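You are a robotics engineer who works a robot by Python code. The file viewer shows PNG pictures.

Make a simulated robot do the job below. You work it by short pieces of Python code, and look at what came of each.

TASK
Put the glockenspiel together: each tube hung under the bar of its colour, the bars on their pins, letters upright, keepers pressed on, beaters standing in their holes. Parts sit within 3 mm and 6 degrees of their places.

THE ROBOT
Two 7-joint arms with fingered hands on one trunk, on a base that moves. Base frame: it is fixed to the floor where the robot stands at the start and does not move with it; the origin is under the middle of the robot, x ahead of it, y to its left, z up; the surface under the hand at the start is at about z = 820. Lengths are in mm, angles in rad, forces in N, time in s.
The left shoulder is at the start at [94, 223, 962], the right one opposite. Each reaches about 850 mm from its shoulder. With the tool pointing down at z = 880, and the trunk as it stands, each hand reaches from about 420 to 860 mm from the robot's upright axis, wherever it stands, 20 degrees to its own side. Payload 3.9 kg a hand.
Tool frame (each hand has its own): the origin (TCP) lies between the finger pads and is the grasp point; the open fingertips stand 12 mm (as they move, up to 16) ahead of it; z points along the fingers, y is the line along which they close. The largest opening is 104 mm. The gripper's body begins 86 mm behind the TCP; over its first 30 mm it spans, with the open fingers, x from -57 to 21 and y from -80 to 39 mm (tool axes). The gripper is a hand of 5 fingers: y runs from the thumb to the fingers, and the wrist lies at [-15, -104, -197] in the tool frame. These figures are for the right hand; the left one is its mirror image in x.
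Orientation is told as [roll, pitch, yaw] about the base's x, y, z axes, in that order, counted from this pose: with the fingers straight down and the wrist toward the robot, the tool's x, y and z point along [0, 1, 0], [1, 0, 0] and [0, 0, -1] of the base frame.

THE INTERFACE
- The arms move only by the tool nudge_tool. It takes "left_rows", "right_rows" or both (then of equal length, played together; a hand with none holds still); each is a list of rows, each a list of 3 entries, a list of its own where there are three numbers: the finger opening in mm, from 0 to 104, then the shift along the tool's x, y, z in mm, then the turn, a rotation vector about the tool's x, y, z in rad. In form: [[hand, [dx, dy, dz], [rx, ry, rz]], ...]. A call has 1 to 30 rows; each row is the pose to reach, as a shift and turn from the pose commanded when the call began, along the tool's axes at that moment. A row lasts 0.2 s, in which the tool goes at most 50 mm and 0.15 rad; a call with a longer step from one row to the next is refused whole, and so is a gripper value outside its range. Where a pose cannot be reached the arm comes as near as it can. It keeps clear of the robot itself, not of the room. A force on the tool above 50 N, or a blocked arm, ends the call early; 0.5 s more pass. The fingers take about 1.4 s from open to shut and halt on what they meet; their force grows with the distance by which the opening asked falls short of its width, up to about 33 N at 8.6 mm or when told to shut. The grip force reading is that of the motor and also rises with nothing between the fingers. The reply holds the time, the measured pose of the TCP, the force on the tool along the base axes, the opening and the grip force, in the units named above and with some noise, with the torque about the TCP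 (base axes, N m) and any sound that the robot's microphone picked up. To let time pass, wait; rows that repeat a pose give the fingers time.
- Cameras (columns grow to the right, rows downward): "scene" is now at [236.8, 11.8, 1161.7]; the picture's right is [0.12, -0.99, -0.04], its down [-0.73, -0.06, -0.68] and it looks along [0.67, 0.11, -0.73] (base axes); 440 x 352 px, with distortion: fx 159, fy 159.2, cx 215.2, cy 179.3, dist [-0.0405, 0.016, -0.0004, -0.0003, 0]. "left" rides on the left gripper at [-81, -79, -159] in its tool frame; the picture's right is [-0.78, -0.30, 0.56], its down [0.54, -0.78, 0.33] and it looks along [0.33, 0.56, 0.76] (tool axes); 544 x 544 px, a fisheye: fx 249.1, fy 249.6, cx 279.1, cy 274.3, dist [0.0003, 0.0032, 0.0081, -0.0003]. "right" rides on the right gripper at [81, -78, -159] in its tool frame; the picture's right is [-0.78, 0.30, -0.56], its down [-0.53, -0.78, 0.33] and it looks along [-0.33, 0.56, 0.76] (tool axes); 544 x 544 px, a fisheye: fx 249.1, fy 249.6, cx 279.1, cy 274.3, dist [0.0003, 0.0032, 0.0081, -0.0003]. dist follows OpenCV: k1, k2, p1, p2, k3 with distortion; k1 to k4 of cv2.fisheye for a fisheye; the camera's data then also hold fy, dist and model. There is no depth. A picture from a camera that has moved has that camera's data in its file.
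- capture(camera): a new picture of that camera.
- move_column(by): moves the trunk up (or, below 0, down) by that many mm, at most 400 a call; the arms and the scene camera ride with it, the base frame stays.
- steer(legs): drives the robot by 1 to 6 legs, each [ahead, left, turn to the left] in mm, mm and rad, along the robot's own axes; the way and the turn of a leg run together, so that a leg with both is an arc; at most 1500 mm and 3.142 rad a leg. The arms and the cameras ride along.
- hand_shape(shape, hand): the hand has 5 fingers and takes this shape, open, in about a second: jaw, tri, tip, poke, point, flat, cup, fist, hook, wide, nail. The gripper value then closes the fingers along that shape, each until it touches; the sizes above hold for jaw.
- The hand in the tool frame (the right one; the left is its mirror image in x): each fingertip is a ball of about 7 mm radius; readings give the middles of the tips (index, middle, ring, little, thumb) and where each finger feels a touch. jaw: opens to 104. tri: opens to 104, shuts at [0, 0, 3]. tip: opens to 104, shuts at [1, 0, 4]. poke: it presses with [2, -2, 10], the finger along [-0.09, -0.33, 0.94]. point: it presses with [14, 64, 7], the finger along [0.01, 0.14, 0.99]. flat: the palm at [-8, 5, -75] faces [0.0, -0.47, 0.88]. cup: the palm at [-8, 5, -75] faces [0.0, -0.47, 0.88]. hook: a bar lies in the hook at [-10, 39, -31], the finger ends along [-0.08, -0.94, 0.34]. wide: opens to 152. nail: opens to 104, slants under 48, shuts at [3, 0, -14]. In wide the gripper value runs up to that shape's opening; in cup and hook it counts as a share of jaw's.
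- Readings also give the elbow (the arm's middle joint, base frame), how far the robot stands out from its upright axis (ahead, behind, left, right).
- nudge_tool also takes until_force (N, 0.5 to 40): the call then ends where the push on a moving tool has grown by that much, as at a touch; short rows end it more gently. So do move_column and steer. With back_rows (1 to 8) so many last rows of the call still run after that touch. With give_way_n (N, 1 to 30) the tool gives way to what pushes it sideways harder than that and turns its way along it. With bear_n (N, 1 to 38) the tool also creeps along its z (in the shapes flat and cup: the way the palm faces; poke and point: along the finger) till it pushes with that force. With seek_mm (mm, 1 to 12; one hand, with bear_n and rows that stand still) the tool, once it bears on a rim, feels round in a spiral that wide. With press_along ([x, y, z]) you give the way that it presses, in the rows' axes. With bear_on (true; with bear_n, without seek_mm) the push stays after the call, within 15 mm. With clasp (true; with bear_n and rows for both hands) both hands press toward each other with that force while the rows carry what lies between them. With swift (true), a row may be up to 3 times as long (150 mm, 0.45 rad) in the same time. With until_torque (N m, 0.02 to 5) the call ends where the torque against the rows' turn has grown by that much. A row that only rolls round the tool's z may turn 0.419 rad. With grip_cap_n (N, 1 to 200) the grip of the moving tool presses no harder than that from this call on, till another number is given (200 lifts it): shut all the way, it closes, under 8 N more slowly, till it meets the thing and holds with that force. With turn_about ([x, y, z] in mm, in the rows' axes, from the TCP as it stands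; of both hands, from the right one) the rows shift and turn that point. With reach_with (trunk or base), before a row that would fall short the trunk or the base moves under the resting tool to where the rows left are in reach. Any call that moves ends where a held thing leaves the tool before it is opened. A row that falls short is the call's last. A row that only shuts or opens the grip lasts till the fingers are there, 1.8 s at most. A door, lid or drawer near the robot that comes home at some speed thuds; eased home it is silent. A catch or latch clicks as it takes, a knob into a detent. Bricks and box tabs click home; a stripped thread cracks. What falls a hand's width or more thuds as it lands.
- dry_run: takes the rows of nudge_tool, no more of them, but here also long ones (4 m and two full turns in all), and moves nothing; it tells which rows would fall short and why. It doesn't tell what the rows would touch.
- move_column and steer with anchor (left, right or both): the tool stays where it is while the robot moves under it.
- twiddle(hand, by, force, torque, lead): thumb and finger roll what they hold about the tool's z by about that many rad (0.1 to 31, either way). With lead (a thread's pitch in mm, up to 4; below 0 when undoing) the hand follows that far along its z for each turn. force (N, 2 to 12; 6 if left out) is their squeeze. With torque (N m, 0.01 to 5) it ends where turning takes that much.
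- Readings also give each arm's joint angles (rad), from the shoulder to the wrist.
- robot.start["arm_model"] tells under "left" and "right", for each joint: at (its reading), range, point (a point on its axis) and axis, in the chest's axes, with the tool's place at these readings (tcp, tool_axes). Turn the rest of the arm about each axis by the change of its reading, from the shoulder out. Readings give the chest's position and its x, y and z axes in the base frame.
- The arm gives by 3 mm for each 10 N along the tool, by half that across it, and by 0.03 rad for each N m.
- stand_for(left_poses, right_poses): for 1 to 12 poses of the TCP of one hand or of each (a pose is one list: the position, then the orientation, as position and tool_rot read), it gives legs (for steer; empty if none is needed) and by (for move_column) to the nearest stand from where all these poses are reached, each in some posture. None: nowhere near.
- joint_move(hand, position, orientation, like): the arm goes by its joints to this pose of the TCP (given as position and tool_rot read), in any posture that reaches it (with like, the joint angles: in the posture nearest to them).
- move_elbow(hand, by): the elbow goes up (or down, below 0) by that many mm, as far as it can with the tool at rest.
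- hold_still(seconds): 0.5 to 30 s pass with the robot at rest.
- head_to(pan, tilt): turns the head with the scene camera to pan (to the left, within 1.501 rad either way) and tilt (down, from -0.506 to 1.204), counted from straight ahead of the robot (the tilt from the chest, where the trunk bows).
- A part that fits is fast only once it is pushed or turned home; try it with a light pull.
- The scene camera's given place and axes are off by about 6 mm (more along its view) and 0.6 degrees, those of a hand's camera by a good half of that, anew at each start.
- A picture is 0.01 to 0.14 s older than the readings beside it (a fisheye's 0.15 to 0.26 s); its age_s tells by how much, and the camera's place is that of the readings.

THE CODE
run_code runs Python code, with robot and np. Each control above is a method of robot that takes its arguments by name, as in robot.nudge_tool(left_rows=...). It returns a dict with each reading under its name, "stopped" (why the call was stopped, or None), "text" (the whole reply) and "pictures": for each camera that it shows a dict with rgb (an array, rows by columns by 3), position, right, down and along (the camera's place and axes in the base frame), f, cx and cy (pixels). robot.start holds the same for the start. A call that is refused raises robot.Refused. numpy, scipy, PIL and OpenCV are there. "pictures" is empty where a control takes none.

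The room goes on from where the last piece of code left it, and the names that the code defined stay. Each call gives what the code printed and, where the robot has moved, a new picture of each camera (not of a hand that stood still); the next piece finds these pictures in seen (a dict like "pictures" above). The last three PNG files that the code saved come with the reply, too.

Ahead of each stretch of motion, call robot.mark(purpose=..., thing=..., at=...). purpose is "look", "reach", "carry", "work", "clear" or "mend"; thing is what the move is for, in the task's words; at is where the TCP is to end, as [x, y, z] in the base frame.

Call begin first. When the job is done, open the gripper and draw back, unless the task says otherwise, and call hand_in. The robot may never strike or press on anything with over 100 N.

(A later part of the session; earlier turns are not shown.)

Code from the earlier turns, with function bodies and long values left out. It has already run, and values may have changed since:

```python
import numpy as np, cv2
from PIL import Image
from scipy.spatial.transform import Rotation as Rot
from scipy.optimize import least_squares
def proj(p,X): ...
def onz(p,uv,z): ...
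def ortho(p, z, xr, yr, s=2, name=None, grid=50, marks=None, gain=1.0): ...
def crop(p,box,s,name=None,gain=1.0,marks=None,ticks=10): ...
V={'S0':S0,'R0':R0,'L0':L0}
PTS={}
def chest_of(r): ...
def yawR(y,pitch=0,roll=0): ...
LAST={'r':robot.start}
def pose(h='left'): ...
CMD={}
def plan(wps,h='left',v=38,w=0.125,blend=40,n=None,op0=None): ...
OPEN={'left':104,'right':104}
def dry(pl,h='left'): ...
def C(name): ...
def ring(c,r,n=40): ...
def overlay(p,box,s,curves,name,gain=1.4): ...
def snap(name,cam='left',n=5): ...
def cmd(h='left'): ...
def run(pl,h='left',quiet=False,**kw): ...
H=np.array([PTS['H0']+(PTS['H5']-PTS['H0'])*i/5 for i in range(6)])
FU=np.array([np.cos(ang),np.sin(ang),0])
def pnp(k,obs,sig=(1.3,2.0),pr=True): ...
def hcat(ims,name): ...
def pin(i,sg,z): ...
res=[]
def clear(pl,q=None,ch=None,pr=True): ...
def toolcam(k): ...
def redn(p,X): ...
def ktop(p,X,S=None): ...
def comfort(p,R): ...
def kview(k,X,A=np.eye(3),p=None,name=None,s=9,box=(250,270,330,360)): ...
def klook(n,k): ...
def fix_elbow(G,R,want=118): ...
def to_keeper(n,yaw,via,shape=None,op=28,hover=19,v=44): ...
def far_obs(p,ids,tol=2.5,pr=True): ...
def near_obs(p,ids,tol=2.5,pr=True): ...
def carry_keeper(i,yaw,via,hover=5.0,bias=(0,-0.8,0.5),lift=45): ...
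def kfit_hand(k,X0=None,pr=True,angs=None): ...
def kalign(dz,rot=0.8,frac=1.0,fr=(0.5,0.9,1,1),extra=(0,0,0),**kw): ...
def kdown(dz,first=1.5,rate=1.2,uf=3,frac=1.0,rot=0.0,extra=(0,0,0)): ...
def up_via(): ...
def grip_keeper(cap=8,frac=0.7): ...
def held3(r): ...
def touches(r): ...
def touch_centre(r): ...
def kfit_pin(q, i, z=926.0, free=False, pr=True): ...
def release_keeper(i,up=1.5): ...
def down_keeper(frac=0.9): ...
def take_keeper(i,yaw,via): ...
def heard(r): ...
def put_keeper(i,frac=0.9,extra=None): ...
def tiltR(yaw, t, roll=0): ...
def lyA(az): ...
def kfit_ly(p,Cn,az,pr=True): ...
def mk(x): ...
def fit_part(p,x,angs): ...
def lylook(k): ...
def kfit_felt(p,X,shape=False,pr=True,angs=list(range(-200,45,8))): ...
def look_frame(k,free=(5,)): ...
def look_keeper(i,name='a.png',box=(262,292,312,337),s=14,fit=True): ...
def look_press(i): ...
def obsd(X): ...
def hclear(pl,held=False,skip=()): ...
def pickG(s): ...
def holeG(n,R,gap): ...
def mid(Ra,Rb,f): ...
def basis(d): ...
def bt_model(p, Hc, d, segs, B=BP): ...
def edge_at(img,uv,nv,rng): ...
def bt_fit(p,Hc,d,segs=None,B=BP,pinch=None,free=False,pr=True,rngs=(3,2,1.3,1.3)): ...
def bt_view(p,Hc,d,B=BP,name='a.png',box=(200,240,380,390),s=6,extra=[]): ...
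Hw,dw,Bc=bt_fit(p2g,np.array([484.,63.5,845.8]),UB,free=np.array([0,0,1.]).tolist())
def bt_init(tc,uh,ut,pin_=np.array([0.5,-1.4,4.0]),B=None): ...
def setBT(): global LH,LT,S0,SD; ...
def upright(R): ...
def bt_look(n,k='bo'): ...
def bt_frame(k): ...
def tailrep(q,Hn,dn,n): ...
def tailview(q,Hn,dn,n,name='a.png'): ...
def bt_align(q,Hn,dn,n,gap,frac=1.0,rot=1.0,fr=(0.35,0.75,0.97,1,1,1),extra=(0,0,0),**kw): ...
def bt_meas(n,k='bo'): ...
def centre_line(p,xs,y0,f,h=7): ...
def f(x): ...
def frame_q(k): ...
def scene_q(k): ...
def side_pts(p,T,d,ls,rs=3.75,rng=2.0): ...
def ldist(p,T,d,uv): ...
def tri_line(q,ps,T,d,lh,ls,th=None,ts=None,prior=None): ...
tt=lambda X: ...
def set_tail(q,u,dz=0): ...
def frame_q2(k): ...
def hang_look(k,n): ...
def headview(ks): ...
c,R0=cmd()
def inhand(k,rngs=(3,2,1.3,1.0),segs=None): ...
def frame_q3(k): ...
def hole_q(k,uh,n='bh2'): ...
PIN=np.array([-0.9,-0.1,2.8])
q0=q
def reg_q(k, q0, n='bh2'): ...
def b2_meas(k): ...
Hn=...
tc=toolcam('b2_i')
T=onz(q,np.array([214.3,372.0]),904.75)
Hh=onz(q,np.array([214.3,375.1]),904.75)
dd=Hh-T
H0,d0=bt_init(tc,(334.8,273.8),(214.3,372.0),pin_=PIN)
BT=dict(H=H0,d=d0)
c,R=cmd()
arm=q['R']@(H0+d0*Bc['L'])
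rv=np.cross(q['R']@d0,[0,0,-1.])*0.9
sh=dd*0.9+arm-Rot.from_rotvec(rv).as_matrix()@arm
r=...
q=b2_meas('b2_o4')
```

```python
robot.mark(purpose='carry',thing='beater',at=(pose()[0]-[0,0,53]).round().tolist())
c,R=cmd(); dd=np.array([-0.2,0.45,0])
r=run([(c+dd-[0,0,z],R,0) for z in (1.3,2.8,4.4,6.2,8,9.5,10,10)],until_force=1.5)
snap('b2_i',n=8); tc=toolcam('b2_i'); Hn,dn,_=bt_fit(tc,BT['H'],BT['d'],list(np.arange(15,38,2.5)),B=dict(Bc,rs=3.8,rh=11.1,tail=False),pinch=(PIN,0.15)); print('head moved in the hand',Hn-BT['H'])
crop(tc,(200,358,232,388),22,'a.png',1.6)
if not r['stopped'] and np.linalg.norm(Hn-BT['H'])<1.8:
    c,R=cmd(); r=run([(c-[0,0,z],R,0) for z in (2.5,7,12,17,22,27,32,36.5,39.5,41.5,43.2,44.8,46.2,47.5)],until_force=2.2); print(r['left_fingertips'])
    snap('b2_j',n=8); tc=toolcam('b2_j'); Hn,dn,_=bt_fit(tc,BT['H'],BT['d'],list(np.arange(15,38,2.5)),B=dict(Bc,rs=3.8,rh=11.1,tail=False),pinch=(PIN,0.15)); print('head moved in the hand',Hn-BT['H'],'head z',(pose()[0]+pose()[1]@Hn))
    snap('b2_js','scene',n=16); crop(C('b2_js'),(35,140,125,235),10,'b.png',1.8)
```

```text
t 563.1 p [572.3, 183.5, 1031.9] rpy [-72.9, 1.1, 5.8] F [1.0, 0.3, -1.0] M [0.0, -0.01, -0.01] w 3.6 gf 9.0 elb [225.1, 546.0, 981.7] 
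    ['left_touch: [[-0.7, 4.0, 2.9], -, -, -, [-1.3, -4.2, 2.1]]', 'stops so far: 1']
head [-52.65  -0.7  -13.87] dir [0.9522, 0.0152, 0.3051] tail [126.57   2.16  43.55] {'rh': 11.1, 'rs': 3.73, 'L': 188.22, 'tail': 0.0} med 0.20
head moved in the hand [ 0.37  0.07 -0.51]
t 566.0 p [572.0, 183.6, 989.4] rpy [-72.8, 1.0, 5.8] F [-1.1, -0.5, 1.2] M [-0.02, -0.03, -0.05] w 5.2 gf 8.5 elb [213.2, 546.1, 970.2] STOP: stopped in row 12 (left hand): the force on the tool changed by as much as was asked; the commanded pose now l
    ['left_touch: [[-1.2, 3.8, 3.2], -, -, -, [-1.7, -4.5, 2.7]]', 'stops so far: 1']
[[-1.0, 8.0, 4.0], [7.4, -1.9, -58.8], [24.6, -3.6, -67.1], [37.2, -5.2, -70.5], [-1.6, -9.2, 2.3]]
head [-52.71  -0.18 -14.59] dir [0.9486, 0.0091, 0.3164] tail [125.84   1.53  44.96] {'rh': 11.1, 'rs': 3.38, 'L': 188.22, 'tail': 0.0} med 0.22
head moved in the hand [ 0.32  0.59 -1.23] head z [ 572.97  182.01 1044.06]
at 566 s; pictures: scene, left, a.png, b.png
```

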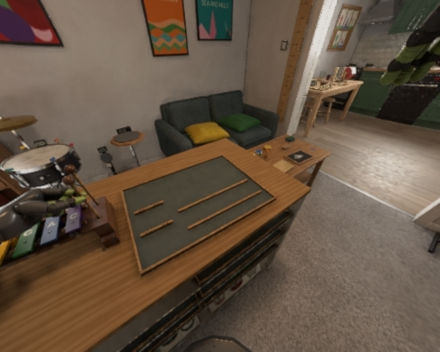

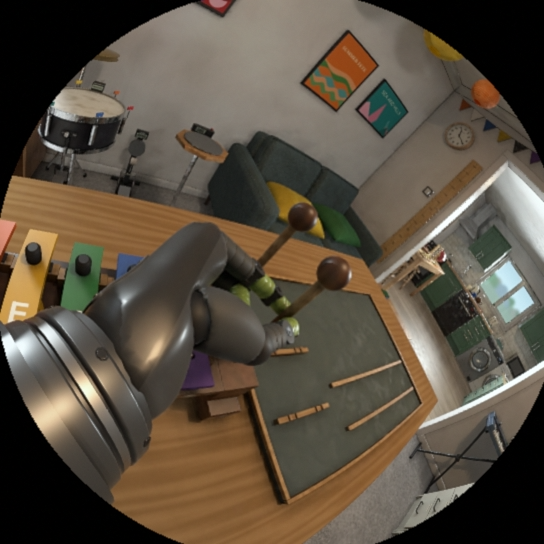

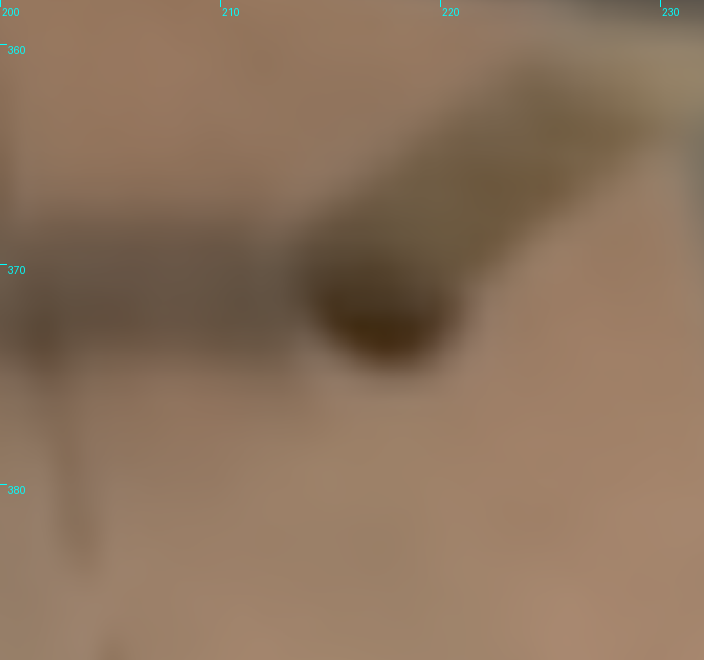

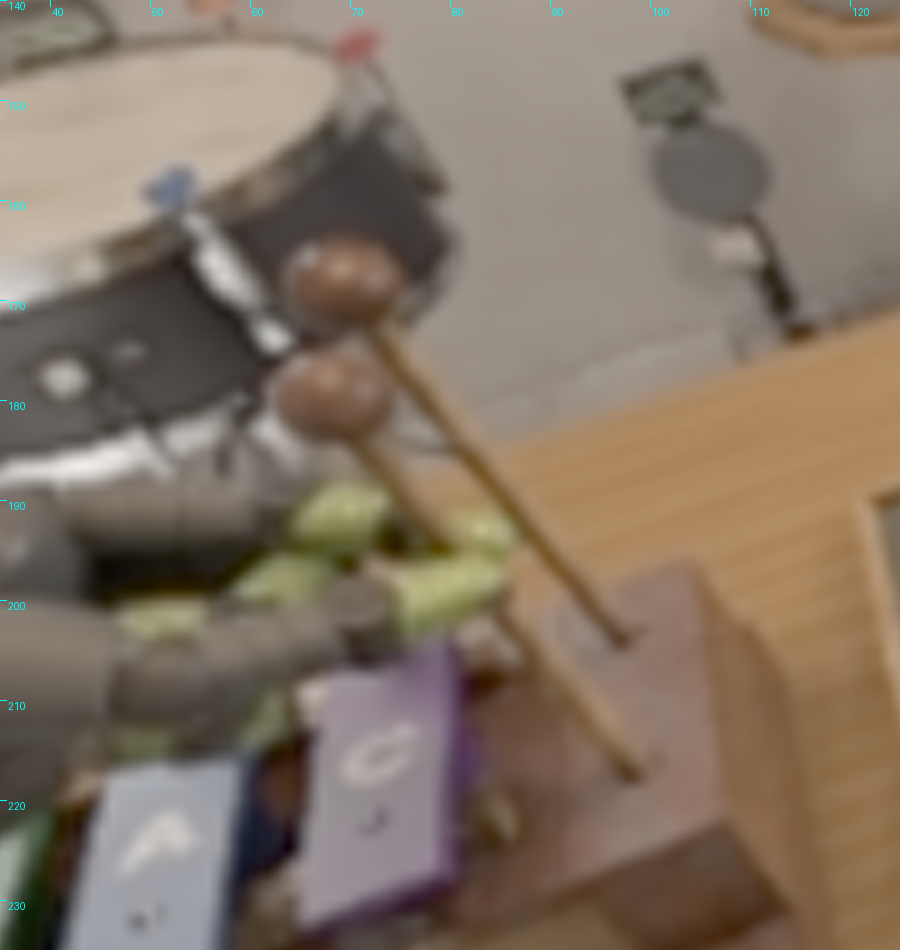

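```python
from matplotlib.path import Path as MP
mask=MP([(-50,310),(85,305),(180,218),(222,218),(300,262),(312,320),(310,360),(262,392),(195,368),(158,445),(115,508),(-50,520)])
KP=np.array([pin(i,s,930) for i in range(6) for s in (1,-1)]+[PTS[n]+[0,0,z] for n in ('bh1','bh2') for z in (0,70,140)]+[H[i]+FU*u+[0,0,21] for i in (0,5) for u in (-80,80)])
tc=toolcam('b2_j'); c,R0=cmd(); ch=chest_of(LAST['r']); res=[]
for x in (430,480,530):
  for y in (250,300,350):
    for z in (1060,1100):
      for yaw in (-10,-30,-50):
        for t in (0,15,30):
          for ro in (0,-20):
            R=tiltR(yaw,t,ro); P=np.array([x,y,z],float); uv=proj(tc,(KP-P)@R); ok=(~mask.contains_points(uv))&(np.linalg.norm(uv-[279,274],axis=1)<268)
            res.append((-ok.sum(),np.linalg.norm(P-c)/40+Rot.from_matrix(R0.T@R).magnitude()/0.12,x,y,z,yaw,t,ro))
res.sort()
for r_ in res[:14]: print(r_,len(KP),comfort(np.array(r_[2:5],float),tiltR(*r_[5:])))
```

```text
Traceback (most recent call last):
  File "code283", line 1, in <module>
    from matplotlib.path import Path as MP
ModuleNotFoundError: No module named 'matplotlib'
at 566 s; pictures: none, as the robot has not moved
```

```python
poly=np.array([(-50,310),(85,305),(180,218),(222,218),(300,262),(312,320),(310,360),(262,392),(195,368),(158,445),(115,508),(-50,520)],np.float32)
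KP=np.array([pin(i,s,930) for i in range(6) for s in (1,-1)]+[PTS[n]+[0,0,z] for n in ('bh1','bh2') for z in (0,70,140)]+[H[i]+FU*u+[0,0,21] for i in (0,5) for u in (-80,80)])
tc=toolcam('b2_j'); c,R0=cmd(); ch=chest_of(LAST['r']); res=[]
for x in (430,480,530):
  for y in (250,300,350):
    for z in (1060,1100):
      for yaw in (-10,-30,-50):
        for t in (0,15,30):
          for ro in (0,-20):
            R=tiltR(yaw,t,ro); P=np.array([x,y,z],float); uv=proj(tc,(KP-P)@R); ok=np.array([cv2.pointPolygonTest(poly,(float(u[0]),float(u[1])),False)<0 for u in uv])&(np.linalg.norm(uv-[279,274],axis=1)<268)
            res.append((-int(ok.sum()),round(float(np.linalg.norm(P-c)/40+Rot.from_matrix(R0.T@R).magnitude()/0.12),1),x,y,z,yaw,t,ro))
res.sort()
for r_ in res[:14]: print(r_,len(KP),comfort(np.array(r_[2:5],float),tiltR(*r_[5:])))
```

```text
(-18, 15.5, 530, 350, 1060, -10, 0, 0) 22  m0.07 c170
(-18, 16.0, 530, 350, 1100, -10, 0, 0) 22  m0.00 c171
(-18, 16.8, 530, 350, 1100, -30, 0, 0) 22  m0.02 c154
(-18, 17.2, 530, 300, 1100, -50, 0, 0) 22  m0.12 c149
(-18, 18.2, 530, 350, 1100, -50, 0, 0) 22  m0.03 c152
(-17, 14.4, 530, 250, 1060, -30, 0, 0) 22  m0.23 c149
(-17, 14.5, 530, 350, 1060, -30, 15, 0) 22  m0.20 c175
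(-17, 14.9, 530, 350, 1100, -30, 15, 0) 22  m0.08 c160
(-17, 15.0, 530, 300, 1100, -10, 0, 0) 22  m0.00 c160
(-17, 15.1, 530, 250, 1100, -30, 0, 0) 22  m0.13 c151
(-17, 15.3, 530, 300, 1060, -30, 0, 0) 22  m0.19 c159
(-17, 15.9, 530, 300, 1100, -30, 0, 0) 22  m0.07 c150
(-17, 16.2, 530, 350, 1060, -50, 15, 0) 22  m0.15 c166
(-17, 16.4, 530, 350, 1060, -30, 0, 0) 22  m0.14 c172
at 566 s; pictures: none, as the robot has not moved
```

```python
STAND=[PTS['bh1']+[0,0,138.2]]; CMD['left']=(pose()[0],cmd()[1]); c,R0=cmd(); back=-R0[:,2]
RE=mid(R0,yawR(-50),0.3); E=np.array([520,290,1130.]); print(comfort(E,RE))
keep=CMD['left']; OPEN['left']=24
pl=plan([(c+back*40+[-3,0,4],R0,26),(c+back*62+[-18,0,45],mid(R0,RE,0.3),60),(E,RE,104)],blend=15,v=36,w=0.1); OPEN['left']=0
o=hclear(pl); cl,e,_=clear(pl); dr=dry(pl)
if cl>105 and 'every row' in dr['text']:
    robot.mark(purpose='clear',thing='beater',at=E.round().tolist())
    r=run([(c,R0,16),(c,R0,24),(c,R0,25)]); print(r['left_fingertips'])
    if r['left_grip_width']>18:
        r=run(pl+[(E,RE,104)]*2); FULL={'bh1','bh2'}
        snap('fin',n=12); snap('fins','scene',n=20); crop(C('fins'),(0,135,135,275),7,'b.png',1.7); crop(C('fin'),(130,240,400,520),3.6,'a.png',1.6)
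```

```text
m0.54 c199
{'bars': (29, 'h12', 0), 'keep': (32, 'h10', 0), 'blk': (50, 'h12', 0), 'tray': (45, 'arm1.0', 1), 'beater': (30, 'h3', 0)} margin 0.20 ikerr 0.0 max dq 0.16
elbow clearance (176, array([206., 546., 968.]), array([570., 195., 994.])) min z 959 ik err 0.0 end q [2.23, 2.03, -1.15, 1.96, 2.11, -1.36, 0.75] [255. 545. 993.]
dry: every row is in reach
left fingertips at the last pose, as now bent (base frame): [[528.0, 284.0, 1129.0], [524.0, 341.0, 1159.0], [526.0, 357.0, 1150.0], [527.0, 368.0, 1144.0], [511.0, 289.0, 1128.0]]
t 568.0 p [572.1, 183.6, 989.2] rpy [-72.8, 1.0, 5.8] F [0.3, 0.2, 0.3] M [-0.03, -0.03, -0.01] w 24.5 gf 0.2 elb [213.2, 546.1, 970.2] 
    ['left_mean force: [-0.04, 0.1, 0.33]', 'stops so far: 1']
[[-0.3, 19.2, 3.5], [8.6, -4.3, -48.1], [24.9, -7.0, -55.5], [36.4, -8.2, -62.8], [0.5, -20.2, 2.7]]
t 570.3 p [521.4, 289.3, 1130.5] rpy [-51.8, -7.2, -9.9] F [-0.1, 0.4, -0.5] M [0.01, -0.04, 0.0] w 98.3 gf 0.0 elb [256.8, 545.9, 993.1] 
    ['left_mean force: [-0.02, 0.42, 0.03]', 'stops so far: 1']
at 570 s; pictures: scene, left, b.png, a.png
```

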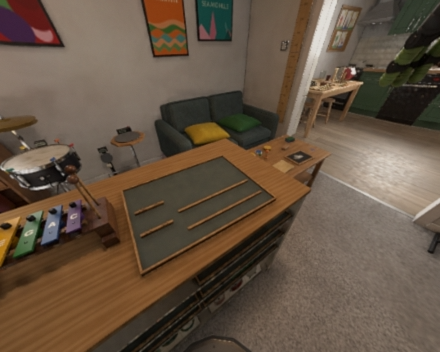

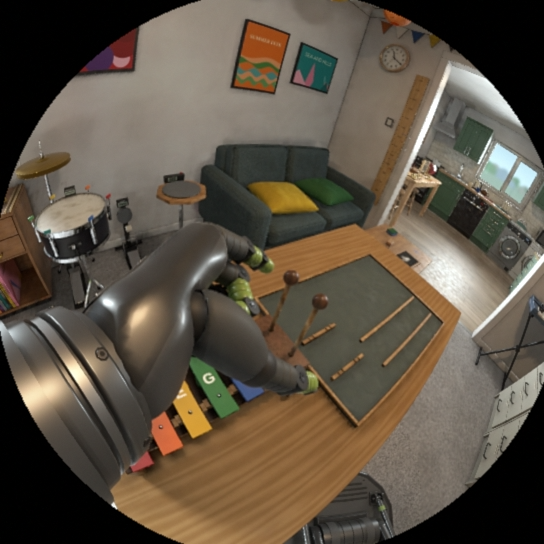

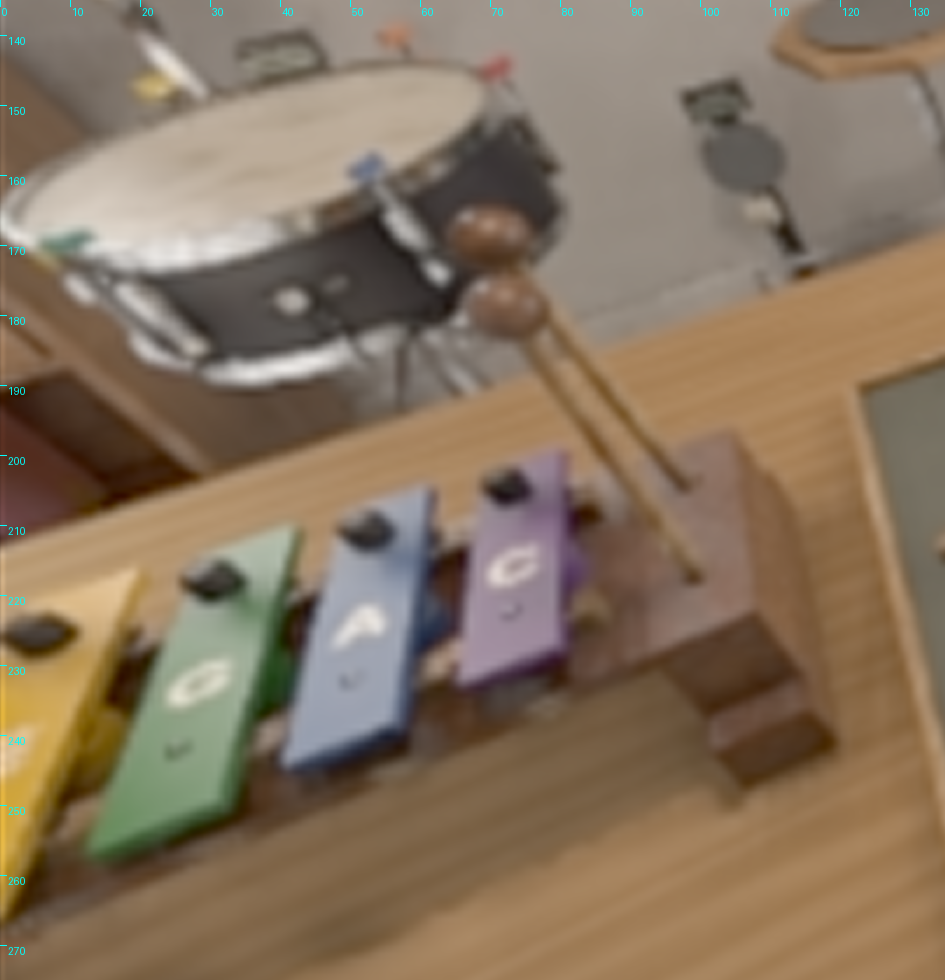

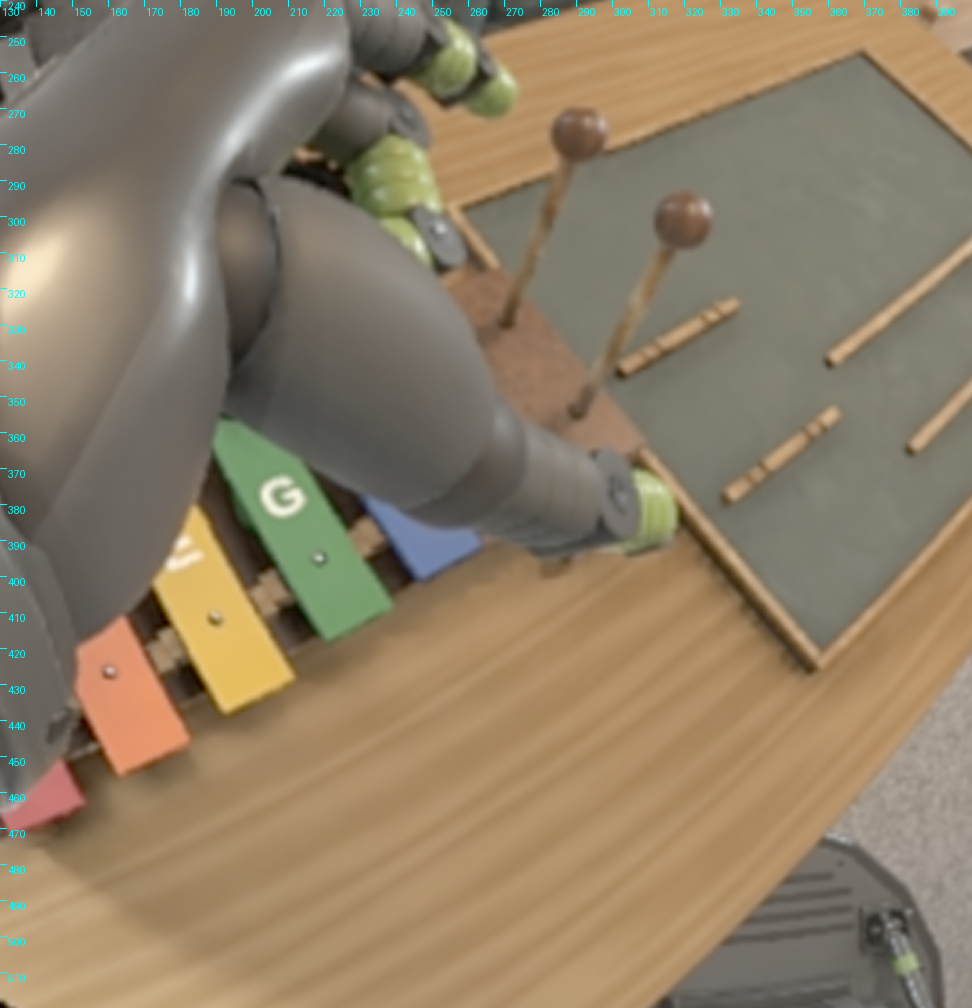

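```python
p=C('fin'); q=pnp('fin',[(PTS['bh1'],np.array([270.7,329.7]),0.5),(PTS['bh2'],np.array([290.6,353.9]),0.5)]+near_obs(p,[1,2,3],3,True),sig=(1.5,3.0)); ps=dict(C('fins')); ps['cx']+=0.5; ps['cy']-=0.32
for n,uh,us in (('bh1',(291.0,277.3),(69.9,168.6)),('bh2',(319.8,301.2),(72.4,178.6))):
    s=least_squares(lambda X:np.r_[proj(q,X)-uh,proj(ps,X)-us],PTS[n]+[0,0,138]); v=s.x-PTS[n]; print(n,'head',s.x,'over the hole',v,'lean %.1f deg'%np.degrees(np.arctan2(np.hypot(*v[:2]),v[2])),s.fun.round(1))
FULL={'bh1'}; HIDE=set(); qq=frame_q('hv2')
ortho(qq,925.5,(480,690),(200,510),s=4,name='a.png',gain=1.5,grid=0,marks=[pin(i,s,926) for i in range(6) for s in (1,-1)])
im=Image.open('a.png'); im.save('a.png')
snap('finr','right',n=4); Image.fromarray(V['finr']['rgb'].astype(np.uint8)).save('c.png')
```

```text
n1 [0.3 0.3] ; n2 [0.1 0.4] x; n3 [0.9 0.7] ; pnp fin 4 rms 0.24 true-read [ 1.05  0.47 -0.5 ]
bh1 head [ 626.74  191.2  1045.51] over the hole [ -5.52   2.78 140.76] lean 2.5 deg [ 0.  -0.2 -0.   0.4]
bh2 head [ 575.03  175.96 1045.84] over the hole [  1.92  -4.29 141.09] lean 1.9 deg [ 0.  -0.2 -0.   0.3]
pnp hv2 7 rms 0.21 true-read [ 0.43  1.44 -0.11]
at 570 s; pictures: a.png, c.png
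```

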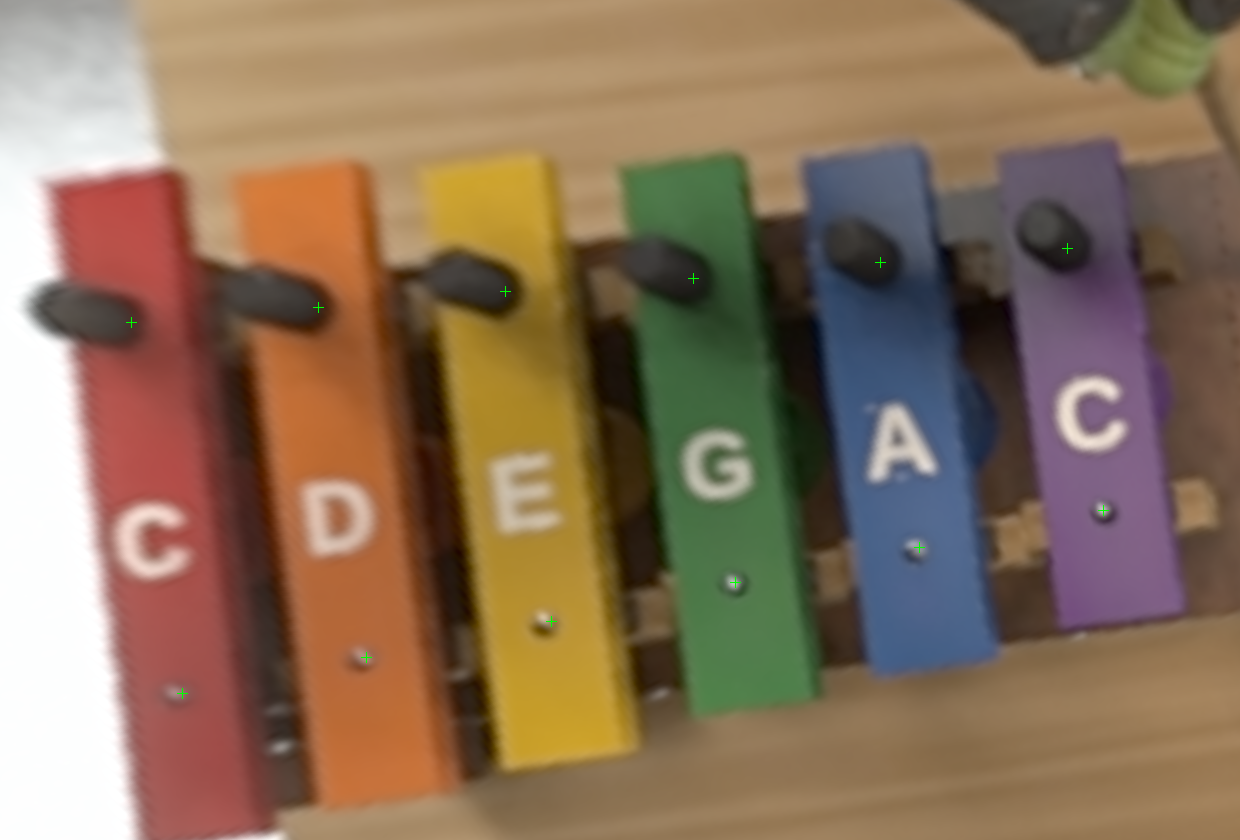

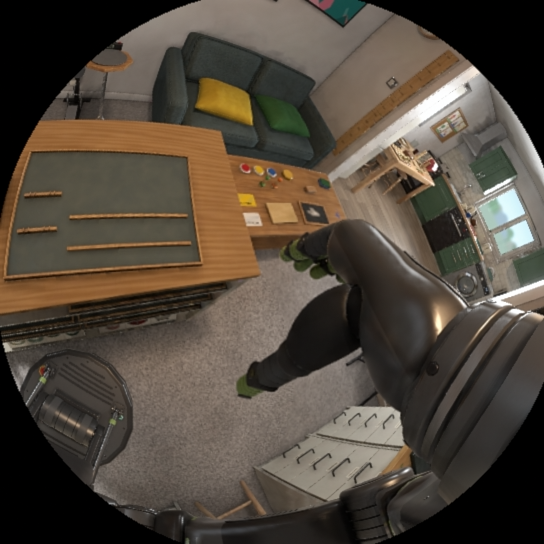

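Request:
hand_in()

```text
Handed in.
```

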